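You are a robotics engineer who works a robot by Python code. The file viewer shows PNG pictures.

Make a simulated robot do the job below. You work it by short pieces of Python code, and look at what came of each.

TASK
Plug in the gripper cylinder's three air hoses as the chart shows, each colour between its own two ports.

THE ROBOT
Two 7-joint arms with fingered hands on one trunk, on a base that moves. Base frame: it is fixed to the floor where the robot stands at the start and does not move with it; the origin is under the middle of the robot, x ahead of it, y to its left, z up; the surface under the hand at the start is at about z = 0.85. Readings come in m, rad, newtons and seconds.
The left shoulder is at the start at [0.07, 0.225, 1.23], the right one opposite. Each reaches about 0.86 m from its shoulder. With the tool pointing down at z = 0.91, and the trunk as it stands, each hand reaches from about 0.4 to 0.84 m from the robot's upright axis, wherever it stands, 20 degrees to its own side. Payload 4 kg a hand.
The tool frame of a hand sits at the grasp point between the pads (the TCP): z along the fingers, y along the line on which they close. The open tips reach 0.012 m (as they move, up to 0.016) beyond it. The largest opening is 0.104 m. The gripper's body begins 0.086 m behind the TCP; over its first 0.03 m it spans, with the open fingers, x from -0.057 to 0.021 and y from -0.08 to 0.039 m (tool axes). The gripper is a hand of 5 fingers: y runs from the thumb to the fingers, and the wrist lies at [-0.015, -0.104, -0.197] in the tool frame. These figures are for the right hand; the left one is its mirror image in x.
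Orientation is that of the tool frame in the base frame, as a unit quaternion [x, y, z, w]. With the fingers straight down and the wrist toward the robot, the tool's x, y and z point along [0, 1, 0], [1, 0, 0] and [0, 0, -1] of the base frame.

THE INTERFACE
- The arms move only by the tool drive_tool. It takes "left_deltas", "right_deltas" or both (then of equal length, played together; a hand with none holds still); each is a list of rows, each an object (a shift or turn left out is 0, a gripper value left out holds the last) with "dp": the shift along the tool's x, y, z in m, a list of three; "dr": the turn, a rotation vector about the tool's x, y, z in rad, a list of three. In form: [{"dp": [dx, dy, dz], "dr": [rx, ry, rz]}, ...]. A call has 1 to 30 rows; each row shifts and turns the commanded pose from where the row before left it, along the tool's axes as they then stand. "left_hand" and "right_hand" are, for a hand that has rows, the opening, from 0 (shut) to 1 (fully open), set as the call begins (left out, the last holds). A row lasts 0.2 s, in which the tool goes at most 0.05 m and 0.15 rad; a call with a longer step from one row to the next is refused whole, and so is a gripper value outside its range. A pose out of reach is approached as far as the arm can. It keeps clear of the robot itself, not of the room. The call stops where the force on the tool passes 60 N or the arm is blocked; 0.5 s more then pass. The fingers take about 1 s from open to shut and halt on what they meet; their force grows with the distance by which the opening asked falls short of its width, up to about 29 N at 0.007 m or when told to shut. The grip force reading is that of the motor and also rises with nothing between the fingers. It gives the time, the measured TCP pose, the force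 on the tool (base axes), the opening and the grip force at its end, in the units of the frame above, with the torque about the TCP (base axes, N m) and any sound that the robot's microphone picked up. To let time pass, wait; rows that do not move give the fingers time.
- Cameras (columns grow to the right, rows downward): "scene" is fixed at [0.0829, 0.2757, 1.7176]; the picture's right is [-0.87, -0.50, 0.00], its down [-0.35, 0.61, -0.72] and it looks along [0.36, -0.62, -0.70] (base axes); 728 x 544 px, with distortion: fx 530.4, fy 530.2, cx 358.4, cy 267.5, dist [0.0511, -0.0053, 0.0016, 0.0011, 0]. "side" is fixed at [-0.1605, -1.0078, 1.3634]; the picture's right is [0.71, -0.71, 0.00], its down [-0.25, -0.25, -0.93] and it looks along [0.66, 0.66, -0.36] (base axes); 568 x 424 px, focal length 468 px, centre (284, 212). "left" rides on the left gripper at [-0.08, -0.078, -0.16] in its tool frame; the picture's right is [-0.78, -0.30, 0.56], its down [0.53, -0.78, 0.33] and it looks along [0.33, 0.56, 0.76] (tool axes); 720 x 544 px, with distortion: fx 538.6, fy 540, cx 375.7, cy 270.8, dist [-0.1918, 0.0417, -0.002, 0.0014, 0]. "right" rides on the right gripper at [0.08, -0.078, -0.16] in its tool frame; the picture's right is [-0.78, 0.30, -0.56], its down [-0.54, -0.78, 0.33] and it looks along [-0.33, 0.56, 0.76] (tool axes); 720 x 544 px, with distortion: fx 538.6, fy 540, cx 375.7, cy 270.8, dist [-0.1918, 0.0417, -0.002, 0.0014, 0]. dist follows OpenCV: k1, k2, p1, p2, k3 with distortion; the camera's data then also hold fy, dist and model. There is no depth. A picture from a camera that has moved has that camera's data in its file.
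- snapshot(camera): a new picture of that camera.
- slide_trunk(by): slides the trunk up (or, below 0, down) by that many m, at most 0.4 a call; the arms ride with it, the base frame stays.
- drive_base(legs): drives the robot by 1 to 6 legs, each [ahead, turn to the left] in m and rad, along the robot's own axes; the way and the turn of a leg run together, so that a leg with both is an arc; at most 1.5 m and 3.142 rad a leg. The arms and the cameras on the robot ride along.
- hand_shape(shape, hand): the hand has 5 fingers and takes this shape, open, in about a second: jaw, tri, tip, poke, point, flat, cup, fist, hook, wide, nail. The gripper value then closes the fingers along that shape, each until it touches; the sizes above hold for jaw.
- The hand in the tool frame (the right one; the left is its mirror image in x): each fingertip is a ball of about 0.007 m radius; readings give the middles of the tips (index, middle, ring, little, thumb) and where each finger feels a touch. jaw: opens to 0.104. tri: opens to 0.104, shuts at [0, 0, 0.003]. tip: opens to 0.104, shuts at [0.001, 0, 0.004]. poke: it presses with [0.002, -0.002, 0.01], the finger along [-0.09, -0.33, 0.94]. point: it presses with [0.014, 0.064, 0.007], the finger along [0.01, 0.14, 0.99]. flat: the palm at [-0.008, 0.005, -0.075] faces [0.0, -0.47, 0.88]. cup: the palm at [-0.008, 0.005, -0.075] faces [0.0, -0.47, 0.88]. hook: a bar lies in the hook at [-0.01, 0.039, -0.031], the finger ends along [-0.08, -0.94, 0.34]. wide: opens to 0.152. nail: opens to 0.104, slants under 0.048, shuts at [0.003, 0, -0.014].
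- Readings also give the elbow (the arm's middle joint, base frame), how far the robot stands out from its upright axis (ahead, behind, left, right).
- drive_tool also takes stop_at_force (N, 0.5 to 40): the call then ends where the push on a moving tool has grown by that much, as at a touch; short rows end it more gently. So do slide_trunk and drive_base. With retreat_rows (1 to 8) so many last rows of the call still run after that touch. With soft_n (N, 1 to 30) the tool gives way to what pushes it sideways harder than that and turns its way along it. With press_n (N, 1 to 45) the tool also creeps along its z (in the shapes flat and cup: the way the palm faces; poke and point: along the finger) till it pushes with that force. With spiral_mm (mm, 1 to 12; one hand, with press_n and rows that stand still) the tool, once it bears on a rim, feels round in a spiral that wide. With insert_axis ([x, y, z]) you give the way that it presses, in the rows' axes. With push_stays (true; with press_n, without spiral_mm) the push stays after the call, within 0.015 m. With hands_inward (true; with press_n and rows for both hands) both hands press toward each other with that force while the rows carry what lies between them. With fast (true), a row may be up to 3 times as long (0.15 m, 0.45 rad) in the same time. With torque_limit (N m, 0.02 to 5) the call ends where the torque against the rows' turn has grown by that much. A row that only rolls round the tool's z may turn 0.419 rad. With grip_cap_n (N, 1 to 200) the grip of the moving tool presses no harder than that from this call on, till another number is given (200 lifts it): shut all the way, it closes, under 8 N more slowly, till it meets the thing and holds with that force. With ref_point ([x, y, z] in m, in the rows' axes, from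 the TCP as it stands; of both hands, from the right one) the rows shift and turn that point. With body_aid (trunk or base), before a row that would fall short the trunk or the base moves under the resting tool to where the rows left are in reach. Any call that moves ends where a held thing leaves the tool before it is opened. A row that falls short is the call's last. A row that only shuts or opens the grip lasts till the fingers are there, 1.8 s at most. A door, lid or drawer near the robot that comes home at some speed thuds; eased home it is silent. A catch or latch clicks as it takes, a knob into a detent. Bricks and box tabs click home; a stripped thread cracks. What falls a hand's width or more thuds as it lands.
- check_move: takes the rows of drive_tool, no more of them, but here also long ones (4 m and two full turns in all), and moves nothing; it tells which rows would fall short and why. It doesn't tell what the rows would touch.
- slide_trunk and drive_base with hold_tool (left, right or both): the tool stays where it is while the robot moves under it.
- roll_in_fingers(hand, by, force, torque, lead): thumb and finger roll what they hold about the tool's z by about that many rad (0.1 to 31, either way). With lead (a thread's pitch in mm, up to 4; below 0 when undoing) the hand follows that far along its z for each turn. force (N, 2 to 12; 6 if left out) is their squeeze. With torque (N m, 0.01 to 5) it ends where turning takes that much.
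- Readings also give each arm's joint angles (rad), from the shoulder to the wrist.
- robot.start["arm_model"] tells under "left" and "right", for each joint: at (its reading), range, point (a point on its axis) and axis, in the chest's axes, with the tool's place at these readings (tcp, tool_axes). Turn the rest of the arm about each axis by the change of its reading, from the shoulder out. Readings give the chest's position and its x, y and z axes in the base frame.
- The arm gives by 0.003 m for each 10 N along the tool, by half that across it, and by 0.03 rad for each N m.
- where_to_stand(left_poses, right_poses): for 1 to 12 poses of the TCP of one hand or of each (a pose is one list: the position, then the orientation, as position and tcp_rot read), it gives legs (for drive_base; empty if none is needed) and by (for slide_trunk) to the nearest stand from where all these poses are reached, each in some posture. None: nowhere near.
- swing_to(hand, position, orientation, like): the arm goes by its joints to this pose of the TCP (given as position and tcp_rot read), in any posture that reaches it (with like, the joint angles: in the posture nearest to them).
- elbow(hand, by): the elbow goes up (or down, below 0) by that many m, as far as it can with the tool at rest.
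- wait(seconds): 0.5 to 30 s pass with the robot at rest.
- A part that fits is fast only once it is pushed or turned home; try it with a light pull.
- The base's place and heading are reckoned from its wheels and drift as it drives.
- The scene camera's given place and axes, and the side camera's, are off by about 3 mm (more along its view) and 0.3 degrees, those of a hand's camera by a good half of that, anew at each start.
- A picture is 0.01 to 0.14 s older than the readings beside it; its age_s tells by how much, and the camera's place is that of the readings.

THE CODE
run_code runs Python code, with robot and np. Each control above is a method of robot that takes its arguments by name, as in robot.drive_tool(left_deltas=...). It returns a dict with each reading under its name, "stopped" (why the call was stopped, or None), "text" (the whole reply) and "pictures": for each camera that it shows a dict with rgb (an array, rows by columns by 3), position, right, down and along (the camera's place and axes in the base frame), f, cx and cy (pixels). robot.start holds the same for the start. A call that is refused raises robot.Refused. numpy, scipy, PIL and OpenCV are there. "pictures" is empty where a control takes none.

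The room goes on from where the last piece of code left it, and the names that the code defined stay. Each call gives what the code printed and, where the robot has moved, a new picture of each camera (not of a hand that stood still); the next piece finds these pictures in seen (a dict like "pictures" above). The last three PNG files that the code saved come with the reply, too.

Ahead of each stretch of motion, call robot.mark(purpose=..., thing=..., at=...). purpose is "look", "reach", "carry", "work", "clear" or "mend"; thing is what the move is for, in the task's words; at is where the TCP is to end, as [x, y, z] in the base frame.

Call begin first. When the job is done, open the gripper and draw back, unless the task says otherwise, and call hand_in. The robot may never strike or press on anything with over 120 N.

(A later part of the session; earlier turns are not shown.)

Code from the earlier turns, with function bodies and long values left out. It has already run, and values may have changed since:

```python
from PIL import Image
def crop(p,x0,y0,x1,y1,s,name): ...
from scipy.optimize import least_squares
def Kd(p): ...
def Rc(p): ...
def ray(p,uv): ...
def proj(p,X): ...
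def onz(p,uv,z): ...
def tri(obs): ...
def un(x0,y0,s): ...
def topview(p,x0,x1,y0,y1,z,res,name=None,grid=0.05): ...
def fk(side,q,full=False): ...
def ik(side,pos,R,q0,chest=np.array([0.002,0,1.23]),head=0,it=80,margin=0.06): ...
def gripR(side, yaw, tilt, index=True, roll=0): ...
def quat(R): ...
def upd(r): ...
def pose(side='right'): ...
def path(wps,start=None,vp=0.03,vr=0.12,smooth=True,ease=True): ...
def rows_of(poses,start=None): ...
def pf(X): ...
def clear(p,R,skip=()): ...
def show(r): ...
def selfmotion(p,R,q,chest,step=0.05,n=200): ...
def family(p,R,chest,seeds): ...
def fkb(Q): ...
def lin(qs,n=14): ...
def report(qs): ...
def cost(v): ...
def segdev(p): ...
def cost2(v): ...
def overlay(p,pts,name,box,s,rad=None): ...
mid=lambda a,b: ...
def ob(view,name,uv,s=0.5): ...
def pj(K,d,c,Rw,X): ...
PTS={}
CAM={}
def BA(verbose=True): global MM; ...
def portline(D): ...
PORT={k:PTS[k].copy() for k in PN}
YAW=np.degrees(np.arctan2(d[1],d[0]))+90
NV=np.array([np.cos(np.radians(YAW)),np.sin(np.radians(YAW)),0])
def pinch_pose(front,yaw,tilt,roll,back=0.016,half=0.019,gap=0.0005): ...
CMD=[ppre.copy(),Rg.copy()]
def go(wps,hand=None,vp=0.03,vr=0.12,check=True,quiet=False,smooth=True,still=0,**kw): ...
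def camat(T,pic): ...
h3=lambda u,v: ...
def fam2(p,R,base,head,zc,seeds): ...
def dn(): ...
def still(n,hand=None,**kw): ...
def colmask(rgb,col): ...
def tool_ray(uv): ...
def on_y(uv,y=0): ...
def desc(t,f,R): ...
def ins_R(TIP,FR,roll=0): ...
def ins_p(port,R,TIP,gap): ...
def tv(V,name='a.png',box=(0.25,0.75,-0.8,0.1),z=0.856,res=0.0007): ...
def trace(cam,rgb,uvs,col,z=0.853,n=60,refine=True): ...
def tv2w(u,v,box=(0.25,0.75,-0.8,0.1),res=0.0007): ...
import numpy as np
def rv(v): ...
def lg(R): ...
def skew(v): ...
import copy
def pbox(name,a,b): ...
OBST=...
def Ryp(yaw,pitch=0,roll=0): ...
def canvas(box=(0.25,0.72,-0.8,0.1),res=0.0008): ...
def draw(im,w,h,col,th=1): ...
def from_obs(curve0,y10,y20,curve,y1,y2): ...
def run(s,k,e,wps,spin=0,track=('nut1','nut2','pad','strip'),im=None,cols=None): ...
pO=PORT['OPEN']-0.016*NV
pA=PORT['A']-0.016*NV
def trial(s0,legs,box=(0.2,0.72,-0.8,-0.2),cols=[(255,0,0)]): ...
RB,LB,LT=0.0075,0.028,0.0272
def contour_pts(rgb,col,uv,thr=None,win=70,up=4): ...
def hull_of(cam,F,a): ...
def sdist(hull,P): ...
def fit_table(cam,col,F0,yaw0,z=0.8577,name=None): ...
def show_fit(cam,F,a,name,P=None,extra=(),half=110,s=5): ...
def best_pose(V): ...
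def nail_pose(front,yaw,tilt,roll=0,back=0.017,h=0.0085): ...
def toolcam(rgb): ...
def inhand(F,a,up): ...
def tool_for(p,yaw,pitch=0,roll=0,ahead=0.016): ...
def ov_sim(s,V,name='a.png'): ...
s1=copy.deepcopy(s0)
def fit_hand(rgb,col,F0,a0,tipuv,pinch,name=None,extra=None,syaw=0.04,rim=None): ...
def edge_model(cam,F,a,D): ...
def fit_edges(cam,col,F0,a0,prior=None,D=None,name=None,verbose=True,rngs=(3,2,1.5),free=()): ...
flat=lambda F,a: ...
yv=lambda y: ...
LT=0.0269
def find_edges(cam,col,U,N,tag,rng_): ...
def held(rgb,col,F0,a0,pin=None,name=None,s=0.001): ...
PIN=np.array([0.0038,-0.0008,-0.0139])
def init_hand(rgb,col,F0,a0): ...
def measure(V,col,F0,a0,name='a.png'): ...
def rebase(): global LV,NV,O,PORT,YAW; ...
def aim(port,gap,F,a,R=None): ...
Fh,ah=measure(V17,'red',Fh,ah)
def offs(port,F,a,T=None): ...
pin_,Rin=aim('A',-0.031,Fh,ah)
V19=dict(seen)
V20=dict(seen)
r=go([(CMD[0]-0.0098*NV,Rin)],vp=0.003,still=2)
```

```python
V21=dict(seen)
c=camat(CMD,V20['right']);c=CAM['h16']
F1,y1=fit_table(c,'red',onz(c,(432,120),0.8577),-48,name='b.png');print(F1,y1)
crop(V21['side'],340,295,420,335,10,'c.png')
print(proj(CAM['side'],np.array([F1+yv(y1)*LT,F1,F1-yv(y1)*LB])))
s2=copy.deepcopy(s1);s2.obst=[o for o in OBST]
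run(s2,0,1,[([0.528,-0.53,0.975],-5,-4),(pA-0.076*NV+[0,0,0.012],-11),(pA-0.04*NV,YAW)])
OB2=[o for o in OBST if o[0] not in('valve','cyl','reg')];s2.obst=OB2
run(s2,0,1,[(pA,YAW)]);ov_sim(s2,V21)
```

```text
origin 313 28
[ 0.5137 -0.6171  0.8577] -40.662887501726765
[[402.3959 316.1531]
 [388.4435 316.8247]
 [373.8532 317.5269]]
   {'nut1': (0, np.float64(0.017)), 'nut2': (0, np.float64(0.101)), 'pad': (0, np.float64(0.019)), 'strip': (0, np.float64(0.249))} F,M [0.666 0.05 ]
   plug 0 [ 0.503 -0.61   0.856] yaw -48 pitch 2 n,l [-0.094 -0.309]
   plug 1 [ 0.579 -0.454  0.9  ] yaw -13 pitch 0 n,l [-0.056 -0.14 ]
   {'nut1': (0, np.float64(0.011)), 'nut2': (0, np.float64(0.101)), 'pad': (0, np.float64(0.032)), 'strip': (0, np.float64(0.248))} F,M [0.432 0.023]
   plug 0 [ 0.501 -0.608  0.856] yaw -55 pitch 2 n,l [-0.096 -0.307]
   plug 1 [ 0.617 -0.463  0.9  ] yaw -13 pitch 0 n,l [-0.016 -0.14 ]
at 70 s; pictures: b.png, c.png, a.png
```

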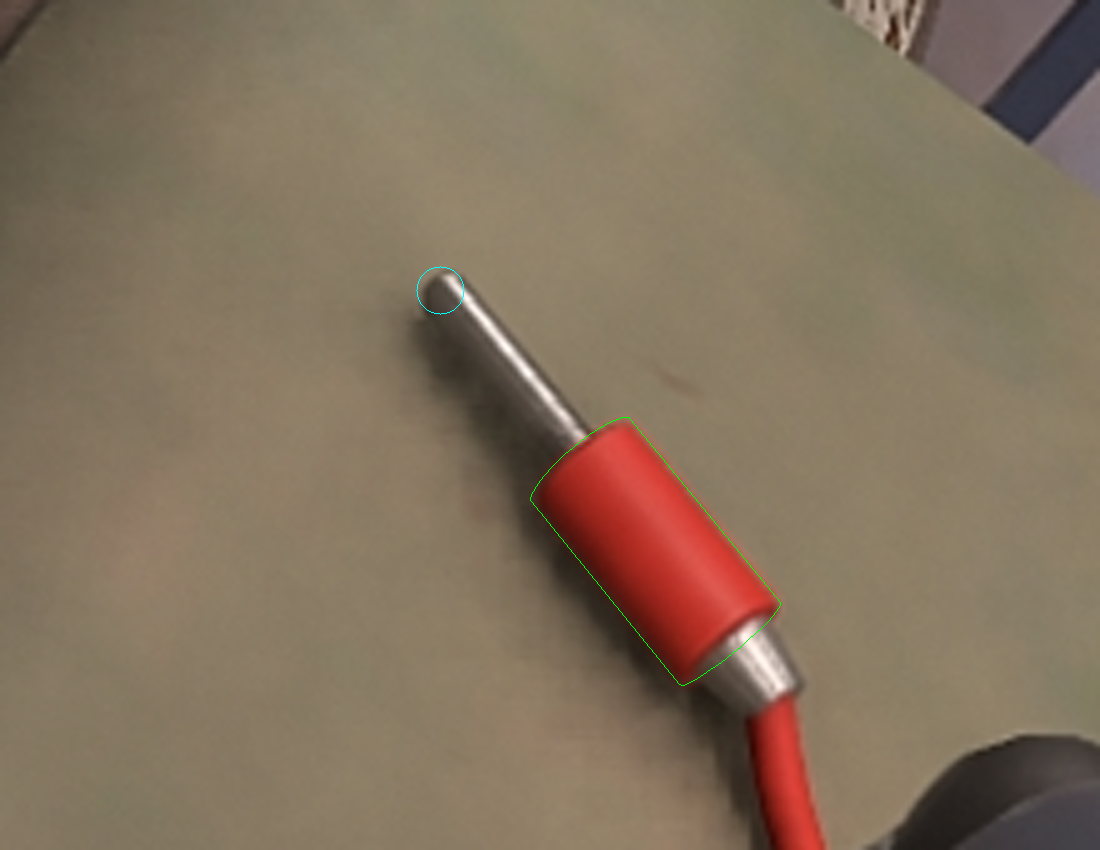

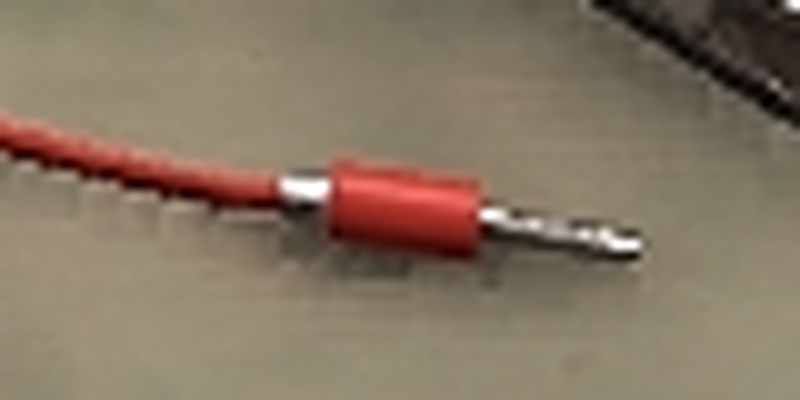

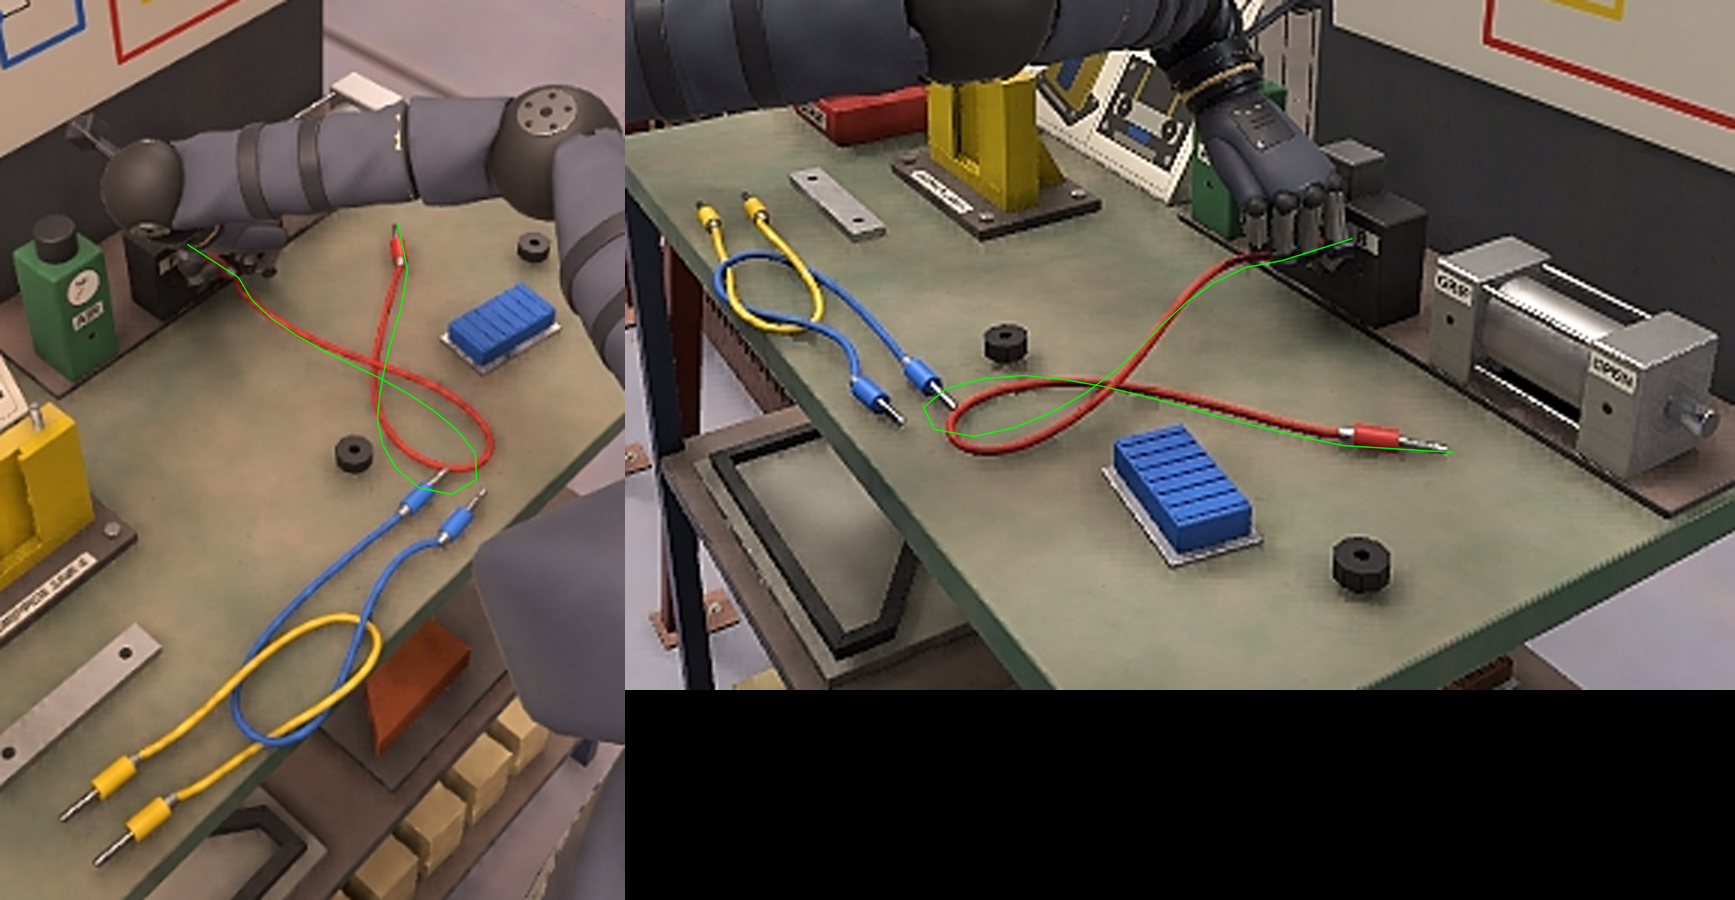

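```python
u=un(340,295,10)
tq=onz(CAM['side'],u(625,244),0.8577);fq=onz(CAM['side'],u(478,218),0.8577);bq=onz(CAM['side'],u(330,199),0.8577)
y1=np.degrees(np.arctan2(*(tq-bq)[1::-1]));F1=fq;print(F1,y1)
NP=np.array([0.003,-0.0008,-0.0143])
def release(up=0.035,back=0.008,hand=0.23):
    robot.mark(purpose='clear',thing=THING,at=[float(x) for x in CMD[0]+[0,0,up]])
    return go([(CMD[0]+0.002*NV,CMD[1])],hand=hand,still=2,quiet=True)
THING='red air hose'
r=release();print(r['right_opening'],r['right_contact_force'],r['stopped'])
pg,Rg=nail_pose(F1,y1,12,0,back=0.020)
robot.mark(purpose='reach',thing=THING,at=[float(x) for x in pg])
r=go([(CMD[0]+[0,0,0.035]-0.006*NV,CMD[1]),(pg+[0.02,0.04,0.07],gripR('right',y1+10,12)),(pg+[0,0,0.024],Rg)],vp=0.025,vr=0.1)
```

```text
[ 0.5136 -0.6148  0.8577] -61.265326586840914
0.0269 [0.3, -0.6, 0.0] None
stopped None t 74.3
  right_position [0.504, -0.5981, 0.8693]
  right_tcp_rot [0.856, -0.506, 0.092, 0.054]
  right_contact_force [0.5, -0.6, -0.5]
  right_torque [0.02, 0.0, 0.0]
  right_opening 0.0246
  right_gripper_force 0.0
  right_joint angles [1.695, 0.986, -2.002, 1.07, -1.798, 1.826, -0.391]
  right_elbow [0.2702, -0.4889, 1.1303]
  chest position [0.0014, -0.0002, 1.1165]
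  tips [0.0022, 0.0211, -0.0132] [0.0025, -0.0203, -0.0157]
  > right joints allow a turn about the tool's z of: [3.491, -2.443]
  cmd [ 0.5033 -0.5976  0.8679] read-cmd mm [ 0.7 -0.5  1.4] rot [-3.5 -2.6  1.6]
at 74 s; pictures: scene, right, side
```

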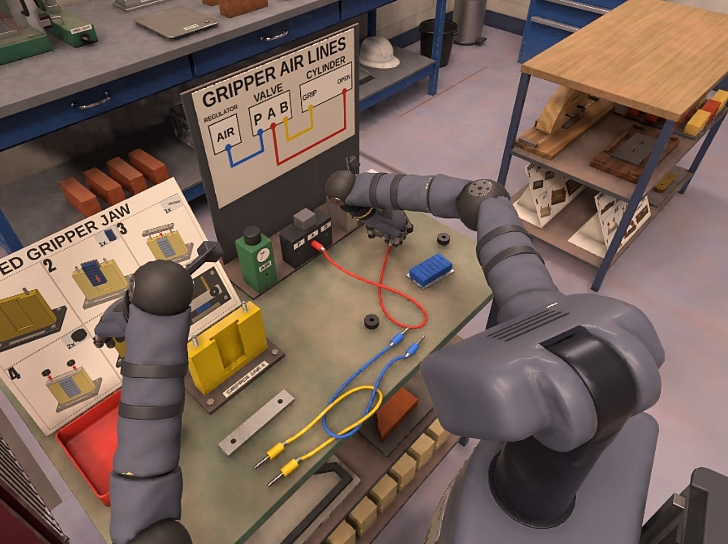

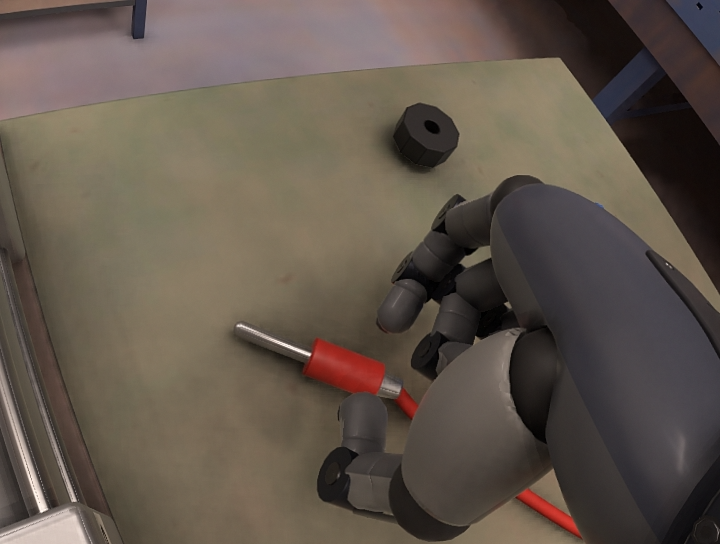

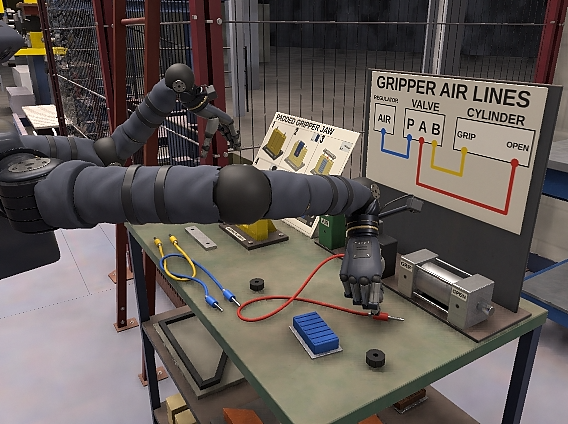

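```python
V22=dict(seen)
def locate(V,col,F0,y0,name='a.png'):
    T=best_pose(V);T=((2*T[0]+CMD[0])/3,T[1]);CMD[:]=[T[0].copy(),T[1].copy()];c=camat(T,V['right'])
    F,y=fit_table(c,col,F0,y0)
    Ff,af,_=fit_edges(c,col,F,yv(y),verbose=False);print('free z %.4f pitch %.1f'%(Ff[2],np.degrees(np.arcsin(af[2]))))
    F,a,_=fit_edges(c,col,F,yv(y),lambda F,a:[(F[2]-0.8577)/7e-4,a[2]/0.02],name=name);y=np.degrees(np.arctan2(a[1],a[0]));print(F,y);return F,y
F1,y1=locate(V22,'red',F1,y1)
crop(V22['scene'],270,195,370,285,10,'b.png')
ims=[];s3=copy.deepcopy(s2);s3.h[0].hold[1]=s3.h[0].hold[1][:2]+(0,)
p0=s3.h[0].plug(0)[0]
for wps in [[(p0+[0,0,0.03],-60),(pO-0.07*NV,-13),(pO,-13)],[(p0+[0,0,0.03],-60),([0.50,-0.67,0.92],-35),(pO-0.06*NV,-13),(pO,-13)]]:
    sq=trial(s3,[(0,0,wps,1)])
Image.fromarray(np.hstack(ims)).save('c.png')
```

```text
free z 0.8573 pitch -2.9
   res {np.str_('bs'): (0.12, 23), np.str_('fr'): (-0.21, 10), np.str_('ps'): (0.06, 15), np.str_('rr'): (-0.1, 12)} cost 10.7 {}
origin 190 272
[ 0.5127 -0.6163  0.858 ] -57.201000285401484
   {'nut1': (0, np.float64(0.009)), 'nut2': (0, np.float64(0.037)), 'pad': (np.float64(0.84), np.float64(-0.003)), 'strip': (0, np.float64(0.248))} F,M [1.237 0.058]
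   plug 0 [ 0.557 -0.712  0.9  ] yaw -14 pitch 0 n,l [-0.017 -0.396]
   plug 1 [ 0.618 -0.463  0.9  ] yaw -13 pitch 0 n,l [-0.016 -0.14 ]
   {'nut1': (0, np.float64(0.009)), 'nut2': (0, np.float64(0.042)), 'pad': (np.float64(0.84), np.float64(-0.003)), 'strip': (0, np.float64(0.248))} F,M [1.237 0.058]
   plug 0 [ 0.557 -0.712  0.9  ] yaw -14 pitch 0 n,l [-0.017 -0.396]
   plug 1 [ 0.618 -0.463  0.9  ] yaw -13 pitch 0 n,l [-0.016 -0.14 ]
at 74 s; pictures: a.png, b.png, c.png
```

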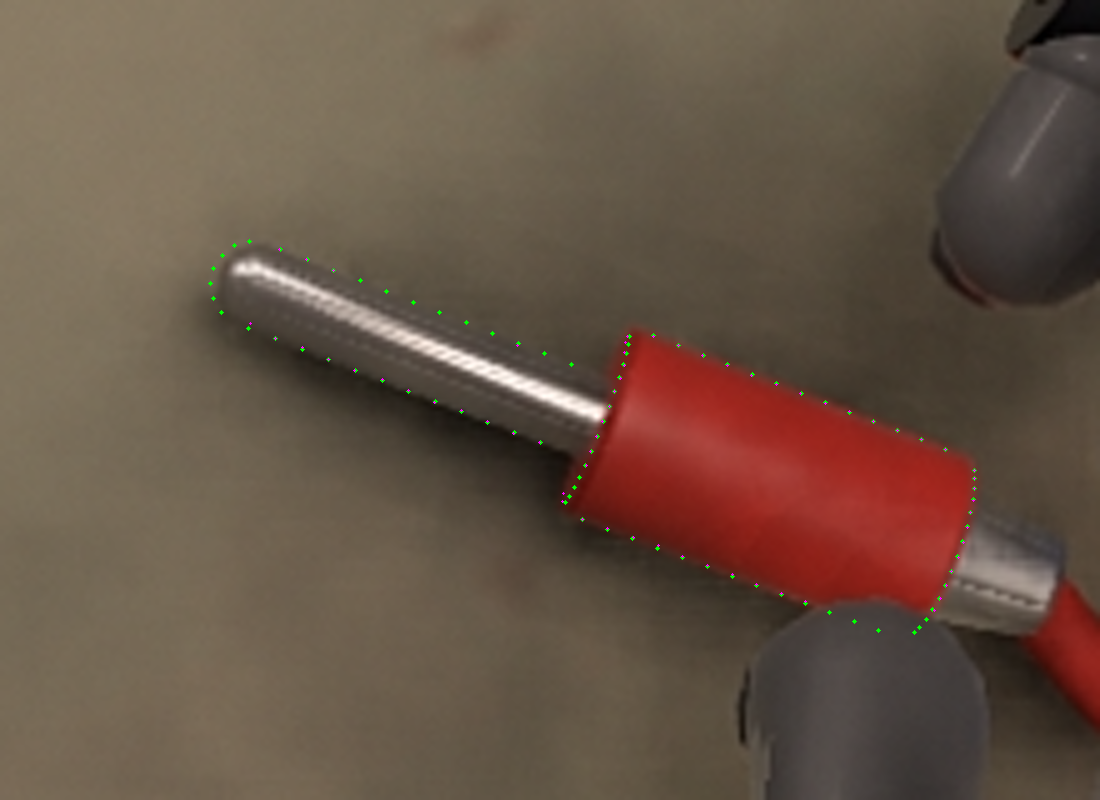

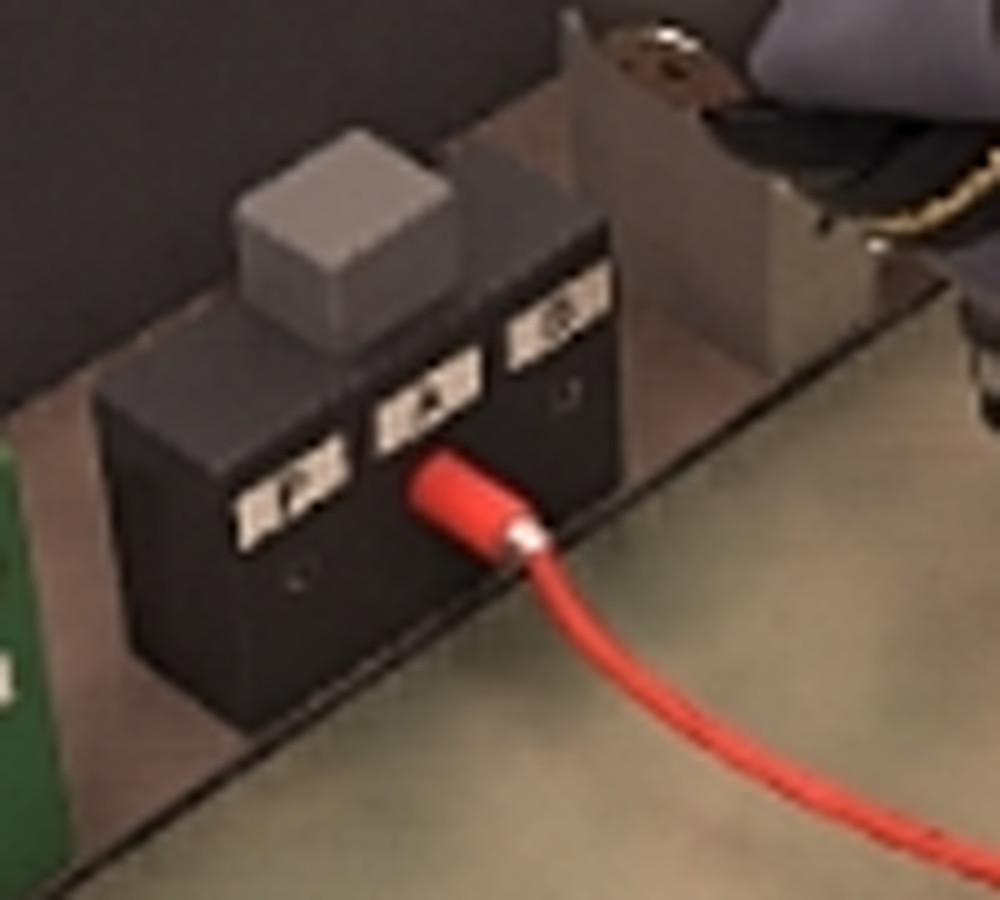

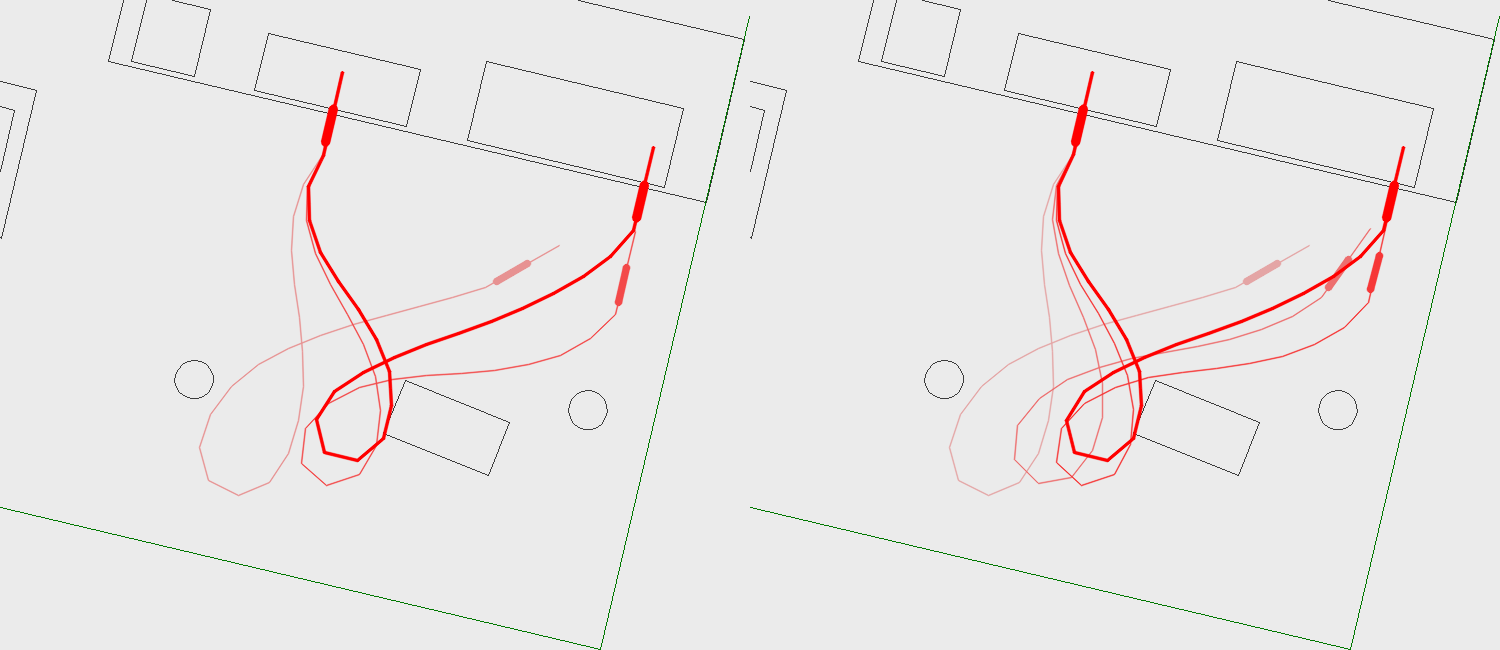

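```python
ims=[];SQ=[]
for wps in [[(p0+[0,0,0.06],-55),([0.51,-0.67,0.97],-35),(pO-0.06*NV+[0,0,0.04],-13),(pO-0.05*NV,-13),(pO,-13)],
            [(p0+[0,0,0.10],-55),([0.51,-0.67,1.02],-35),(pO-0.05*NV+[0,0,0.08],-13),(pO-0.05*NV,-13),(pO,-13)],
            [(p0+[0.01,0,0.04],-55),([0.535,-0.66,0.92],-45),(pO-0.045*NV+[0,0,0.005],-25),(pO-0.04*NV,-13),(pO,-13)],
            [(p0+[0.01,0,0.08],-55),([0.535,-0.66,0.99],-45),(pO-0.04*NV+[0,0,0.07],-25),(pO-0.04*NV,-13),(pO,-13)]]:
    SQ.append(trial(s3,[(0,0,wps,1)]));print('final pad',np.linalg.norm(SQ[-1].force['pad'][0][:2]).round(2),SQ[-1].force['pad'])
Image.fromarray(np.vstack([np.hstack(ims[:2]),np.hstack(ims[2:])])).save('c.png')
```

```text
{'nut1': (0, np.float64(0.009)), 'nut2': (0, np.float64(0.047)), 'pad': (np.float64(0.79), np.float64(-0.004)), 'strip': (0, np.float64(0.248))} F,M [1.262 0.057]
   plug 0 [ 0.557 -0.712  0.9  ] yaw -14 pitch 0 n,l [-0.017 -0.396]
   plug 1 [ 0.618 -0.463  0.901] yaw -13 pitch 0 n,l [-0.016 -0.14 ]
final pad 0.08 (array([ 0.0588, -0.0583, -0.0883]), np.float64(-0.0008489010786519599))
   {'nut1': (0, np.float64(0.009)), 'nut2': (0, np.float64(0.048)), 'pad': (np.float64(0.21), np.float64(-0.002)), 'strip': (0, np.float64(0.248))} F,M [0.714 0.056]
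   plug 0 [ 0.558 -0.713  0.9  ] yaw -13 pitch 0 n,l [-0.016 -0.397]
   plug 1 [ 0.618 -0.463  0.901] yaw -13 pitch 0 n,l [-0.016 -0.14 ]
final pad 0.11 (array([ 0.071 , -0.0863, -0.0935]), np.float64(-0.0008128030441457456))
   {'nut1': (0, np.float64(0.009)), 'nut2': (0, np.float64(0.054)), 'pad': (np.float64(0.84), np.float64(-0.003)), 'strip': (0, np.float64(0.248))} F,M [1.237 0.058]
   plug 0 [ 0.557 -0.712  0.9  ] yaw -14 pitch 0 n,l [-0.017 -0.396]
   plug 1 [ 0.618 -0.463  0.9  ] yaw -13 pitch 0 n,l [-0.016 -0.14 ]
final pad 0.83 (array([ 0.1688, -0.8142,  0.084 ]), np.float64(-0.002921319451868289))
   {'nut1': (0, np.float64(0.009)), 'nut2': (0, np.float64(0.054)), 'pad': (np.float64(0.18), np.float64(-0.001)), 'strip': (0, np.float64(0.248))} F,M [0.671 0.045]
   plug 0 [ 0.558 -0.713  0.9  ] yaw -13 pitch 0 n,l [-0.016 -0.397]
   plug 1 [ 0.618 -0.463  0.9  ] yaw -13 pitch 0 n,l [-0.016 -0.14 ]
final pad 0.12 (array([ 0.0717, -0.0923, -0.0916]), np.float64(-0.0009117937378783961))
at 74 s; pictures: c.png
```

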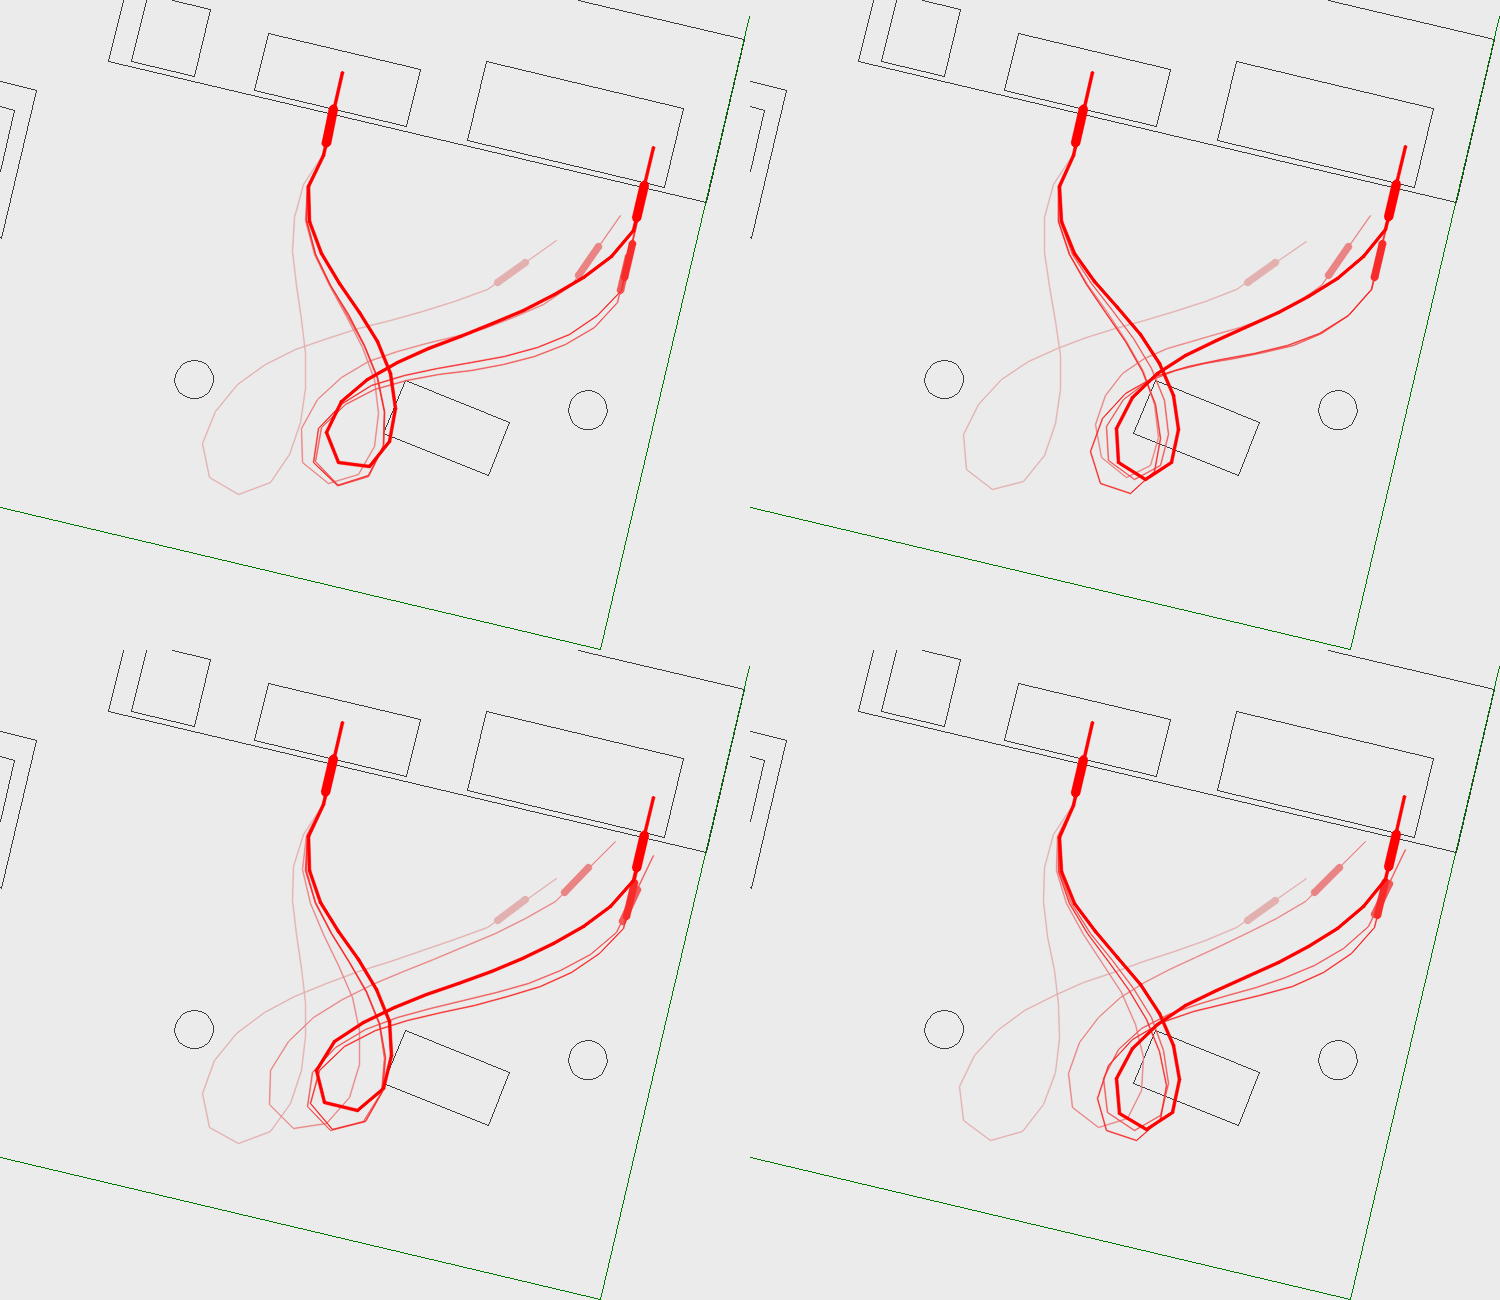

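```python
def pick(F,y,tilt=12,back=0.020,roll=0,cap=8):
    pg,Rg=nail_pose(F,y,tilt,roll,back=back)
    robot.mark(purpose='reach',thing=THING,at=[float(x) for x in pg])
    r=go([(pg+[0,0,0.016],Rg),(pg+[0,0,-0.003],Rg)],vp=0.005,vr=0.03,stop_at_force=3.0,quiet=True,smooth=False)
    print('touch',r['right_position'],pg,r.get('right_touch'),r['stopped'])
    if r['right_position'][2]>pg[2]+0.003: print('too high');return r
    r=still(4,hand=0.0,grip_cap_n=cap,press_n=3,insert_axis=dn())
    CMD[:]=[np.r_[pg[:2],r['right_position'][2]-0.0007],pose()[1]]
    return r
r=pick(F1,y1)
```

```text
touch [0.5012, -0.5995, 0.8435] [ 0.5012 -0.6     0.8439] [None, None, None, None, [-0.0016, -0.0222, -0.0071]] None
stopped None t 77.8
  right_position [0.4999, -0.5984, 0.8421]
  right_tcp_rot [0.873, -0.478, 0.091, 0.049]
  right_contact_force [0.0, 0.2, 3.6]
  right_torque [-0.03, 0.08, -0.04]
  right_opening 0.0106
  right_gripper_force 7.2
  right_joint angles [1.651, 1.007, -2.011, 1.108, -1.82, 1.756, -0.41]
  right_elbow [0.2614, -0.4922, 1.1209]
  chest position [0.001, 0.0003, 1.1165]
  tips [0.0027, 0.0113, -0.0134] [0.0034, -0.0149, -0.0164]
  > right_mean force: [0.25, 0.23, 2.57]
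  > right_touch: [[0.0027, 0.0092, -0.0119], -, -, -, [0.0034, -0.0083, -0.0157]]
  > right joints allow a turn about the tool's z of: [3.491, -2.443]
at 78 s; pictures: scene, right, side
```

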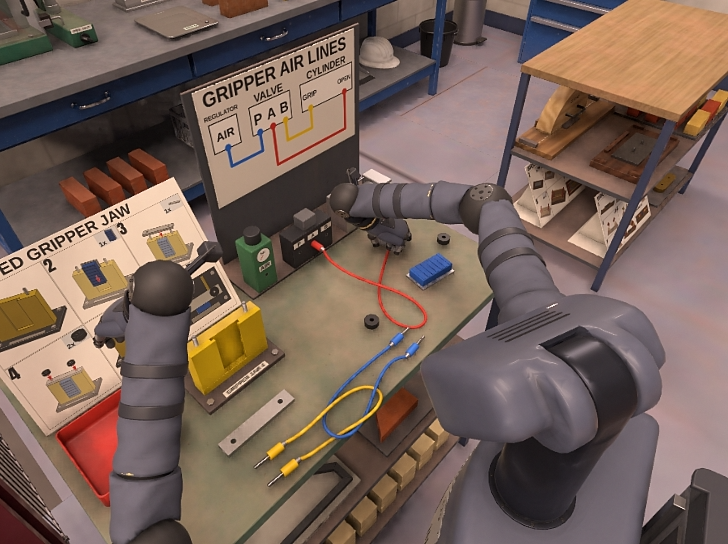

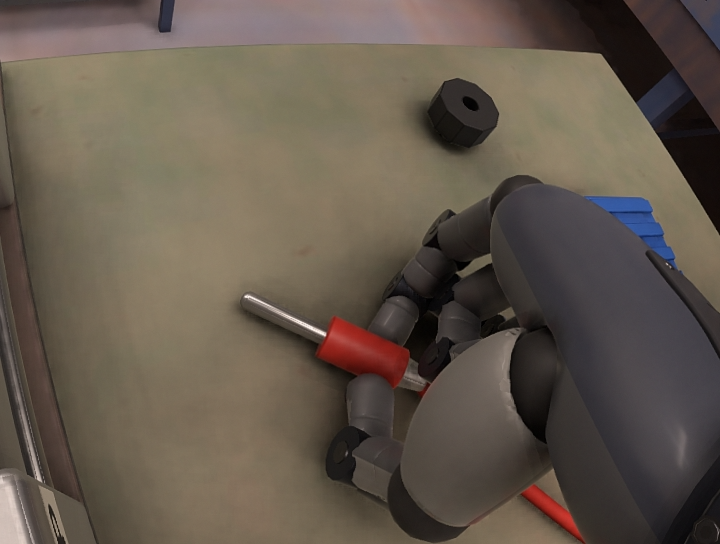

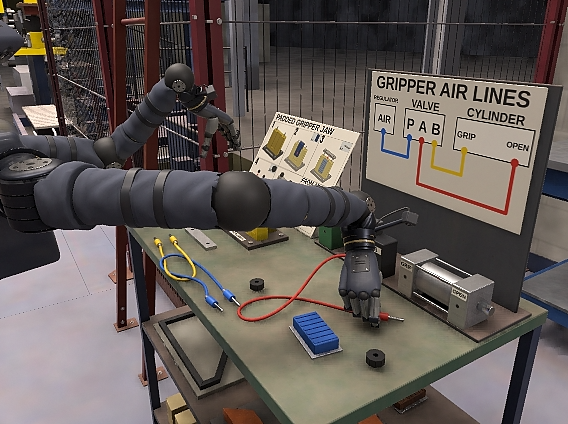

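```python
V23=dict(seen);CMD[0][:2]=best_pose(V23)[0][:2]*0.5+CMD[0][:2]*0.5
a0=np.array([np.cos(np.radians(12)),0,np.sin(np.radians(12))])
Fh,ah=measure(V23,'red',PIN+a0*0.02,a0,None);HOLD=inhand(Fh,ah,np.array([0,0,-1.]))
pO=PORT['OPEN']-0.016*NV
robot.mark(purpose='carry',thing=THING,at=[float(x) for x in tool_for(pO,YAW)[0]])
W=[(CMD[0]+[0,0,0.02],CMD[1]),tool_for([0.507,-0.607,0.95],-55),tool_for([0.522,-0.662,1.005],-40),tool_for(pO-0.058*NV+[0,0,0.075],-18),tool_for(pO-0.062*NV,YAW)]
r=go(W,vp=0.017,vr=0.07,grip_cap_n=15)
```

```text
F [ 0.0239 -0.0006 -0.0101] tip [ 0.0498 -0.0007 -0.003 ] pinch [ 0.0055 -0.0006 -0.0151] tilt 15.2 yaw -0.1
F [ 0.0241 -0.0009 -0.0105] tip [ 0.0501 -0.001  -0.0035] pinch [ 0.0057 -0.0008 -0.0154] tilt 15.0 yaw -0.2
F [ 0.0239 -0.0006 -0.0101] tip [ 0.0498 -0.0007 -0.003 ] pinch [ 0.0055 -0.0006 -0.0151] tilt 15.4 yaw -0.1
stopped None t 82.7
  right_position [0.4938, -0.6997, 0.8841]
  right_tcp_rot [0.985, -0.114, 0.131, 0.015]
  right_contact_force [0.3, 0.7, 0.5]
  right_torque [0.01, -0.01, -0.05]
  right_opening 0.0086
  right_gripper_force 7.1
  right_joint angles [1.831, 1.379, -2.039, 1.346, -2.182, 1.321, -1.145]
  right_elbow [0.1511, -0.5467, 1.1249]
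  chest position [0.0013, -0.0003, 1.1165]
  tips [0.0027, 0.0113, -0.0134] [0.0027, -0.0134, -0.0154]
  > right_touch: [[0.0044, 0.0061, -0.0144], -, -, -, [0.0035, -0.0092, -0.0145]]
  > right joints allow a turn about the tool's z of: [1.222, -1.222]
  cmd [ 0.4931 -0.6999  0.8839] read-cmd mm [0.7 0.2 0.2] rot [1.  3.8 2.2]
at 83 s; pictures: scene, right, side
```

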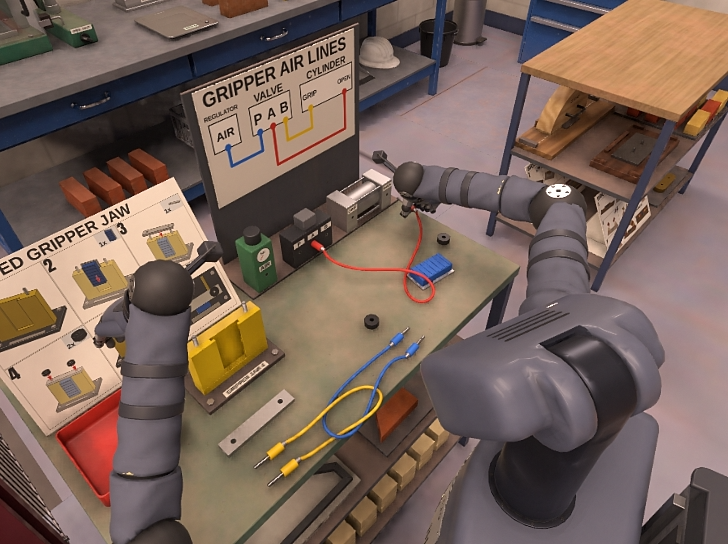

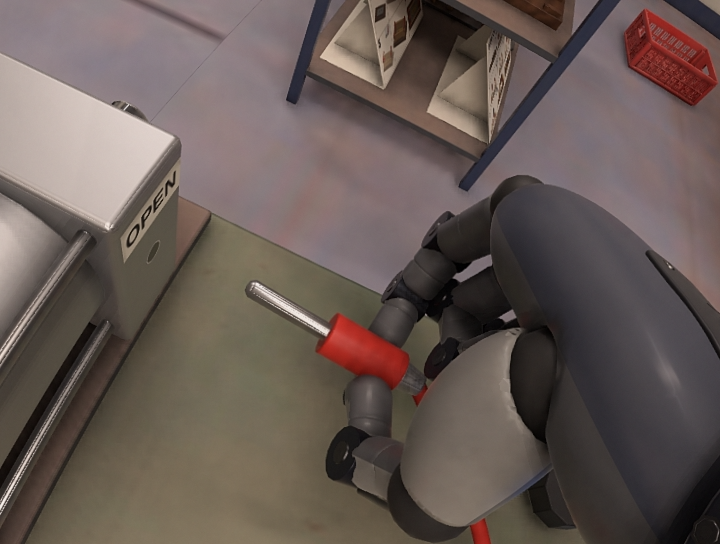

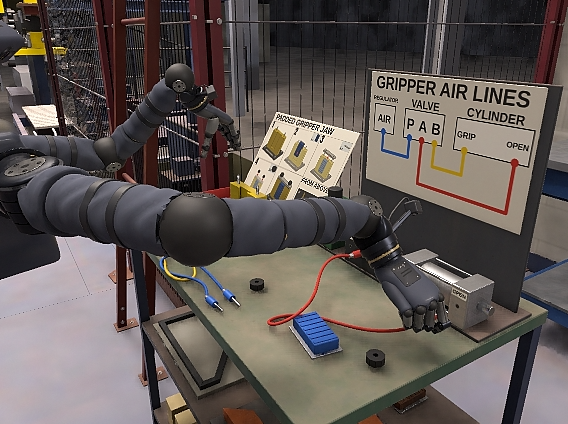

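```python
V24=dict(seen);T24=best_pose(V24)
Fh,ah=measure(V24,'red',Fh,ah)
overlay(camat(T24,V24['right']),[PORT['OPEN'],PTS['pl1']],'b.png',(110,180,230,290),8)
```

```text
F [ 0.0242  0.0001 -0.0119] tip [ 0.0508  0.0011 -0.0082] pinch [ 0.0054 -0.0007 -0.0145] tilt 7.9 yaw 2.3
F [ 0.0244 -0.0001 -0.0123] tip [ 0.051   0.0009 -0.0087] pinch [ 0.0056 -0.0008 -0.0148] tilt 7.6 yaw 2.1
   res {np.str_('bs'): (-0.09, 21), np.str_('fr'): (0.07, 15), np.str_('ps'): (0.08, 19), np.str_('rr'): (-0.01, 13)} cost 7.1 {}
origin 208 246
F [ 0.0242  0.0001 -0.0119] tip [ 0.0509  0.0011 -0.0083] pinch [ 0.0054 -0.0007 -0.0145] tilt 7.8 yaw 2.2
at 83 s; pictures: a.png, b.png
```

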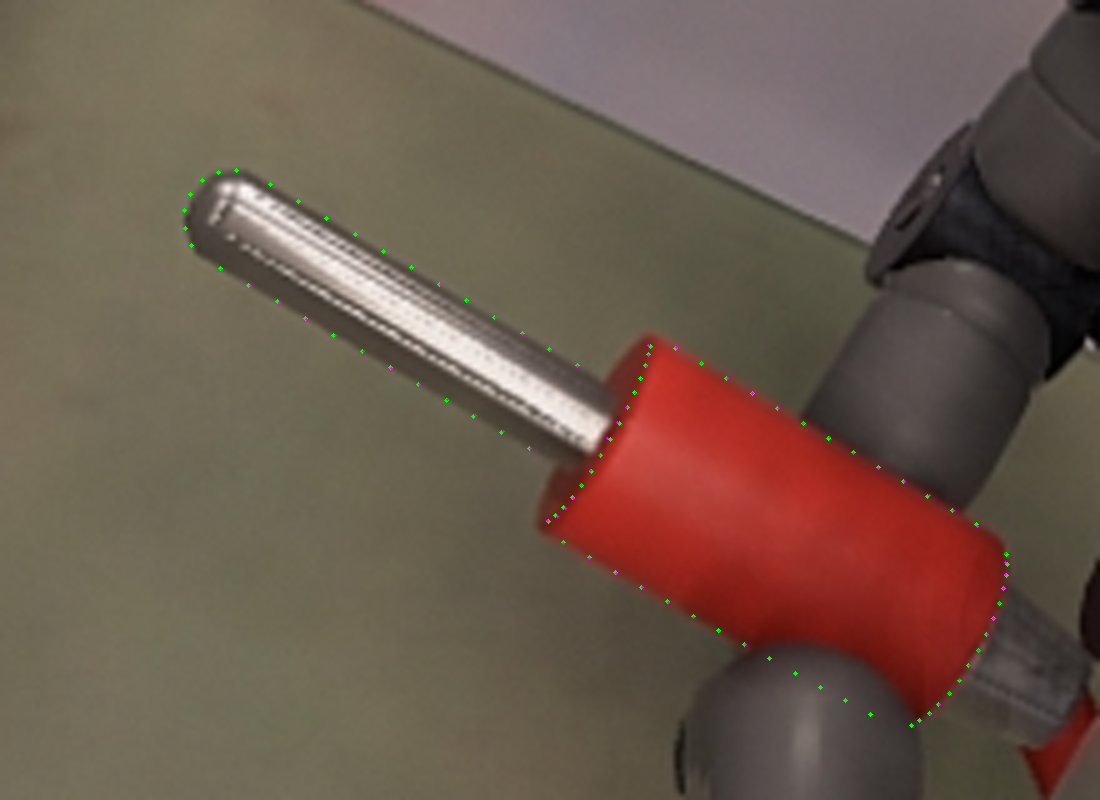

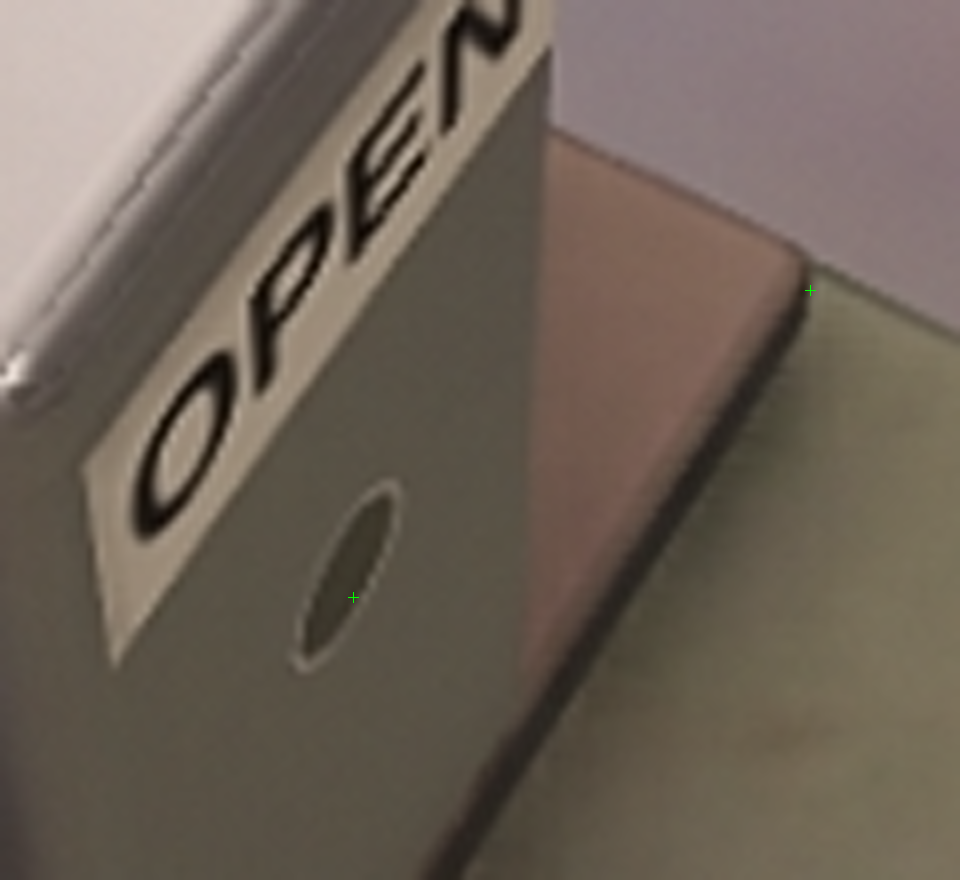

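```python
def localize(V,obs):
    T=best_pose(V);p0=(2*T[0]+CMD[0])/3
    def f(x):
        c=camat((p0+x[:3],rv(x[3:])@T[1]),V['right'])
        return np.r_[x[:3]/0.0007,x[3:]/0.0015,np.concatenate([(proj(c,PTS[k])-uv)/s for k,uv,s in obs])]
    x=least_squares(f,np.zeros(6),x_scale=1e-3).x;print('shift mm',(x*1e3).round(1),'vs cmd',((p0+x[:3]-CMD[0])*1e3).round(1))
    CMD[:]=[p0+x[:3],rv(x[3:])@T[1]]
u=un(110,180,8);localize(V24,[('OPEN',u(348,576),0.4),('pl1',u(808,264),1.5)])
r=go([aim('OPEN',0.008,Fh,ah)],vp=0.008,vr=0.04)
```

```text
shift mm [-0.2  0.6 -0.4  0.2  0.1  0.2] vs cmd [ 0.2  0.5 -0.4]
stopped None t 84.2
  right_position [0.5145, -0.7056, 0.8845]
  right_tcp_rot [0.993, -0.097, 0.071, 0.006]
  right_contact_force [0.8, 0.6, -0.1]
  right_torque [-0.01, -0.01, -0.03]
  right_opening 0.0086
  right_gripper_force 7.0
  right_joint angles [1.82, 1.23, -2.087, 1.126, -2.049, 1.318, -1.311]
  right_elbow [0.1946, -0.5306, 1.1384]
  chest position [0.0005, -0.0012, 1.1177]
  tips [0.0031, 0.0103, -0.0145] [0.0026, -0.0148, -0.0139]
  > right_touch: [[0.0038, 0.0056, -0.0158], -, -, -, [0.0031, -0.009, -0.0147]]
  > right joints allow a turn about the tool's z of: [0.698, -1.222]
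  cmd [ 0.5145 -0.7051  0.8848] read-cmd mm [ 0.  -0.5 -0.3] rot [-2.2 -5.3 -2. ]
at 84 s; pictures: scene, right, side
```

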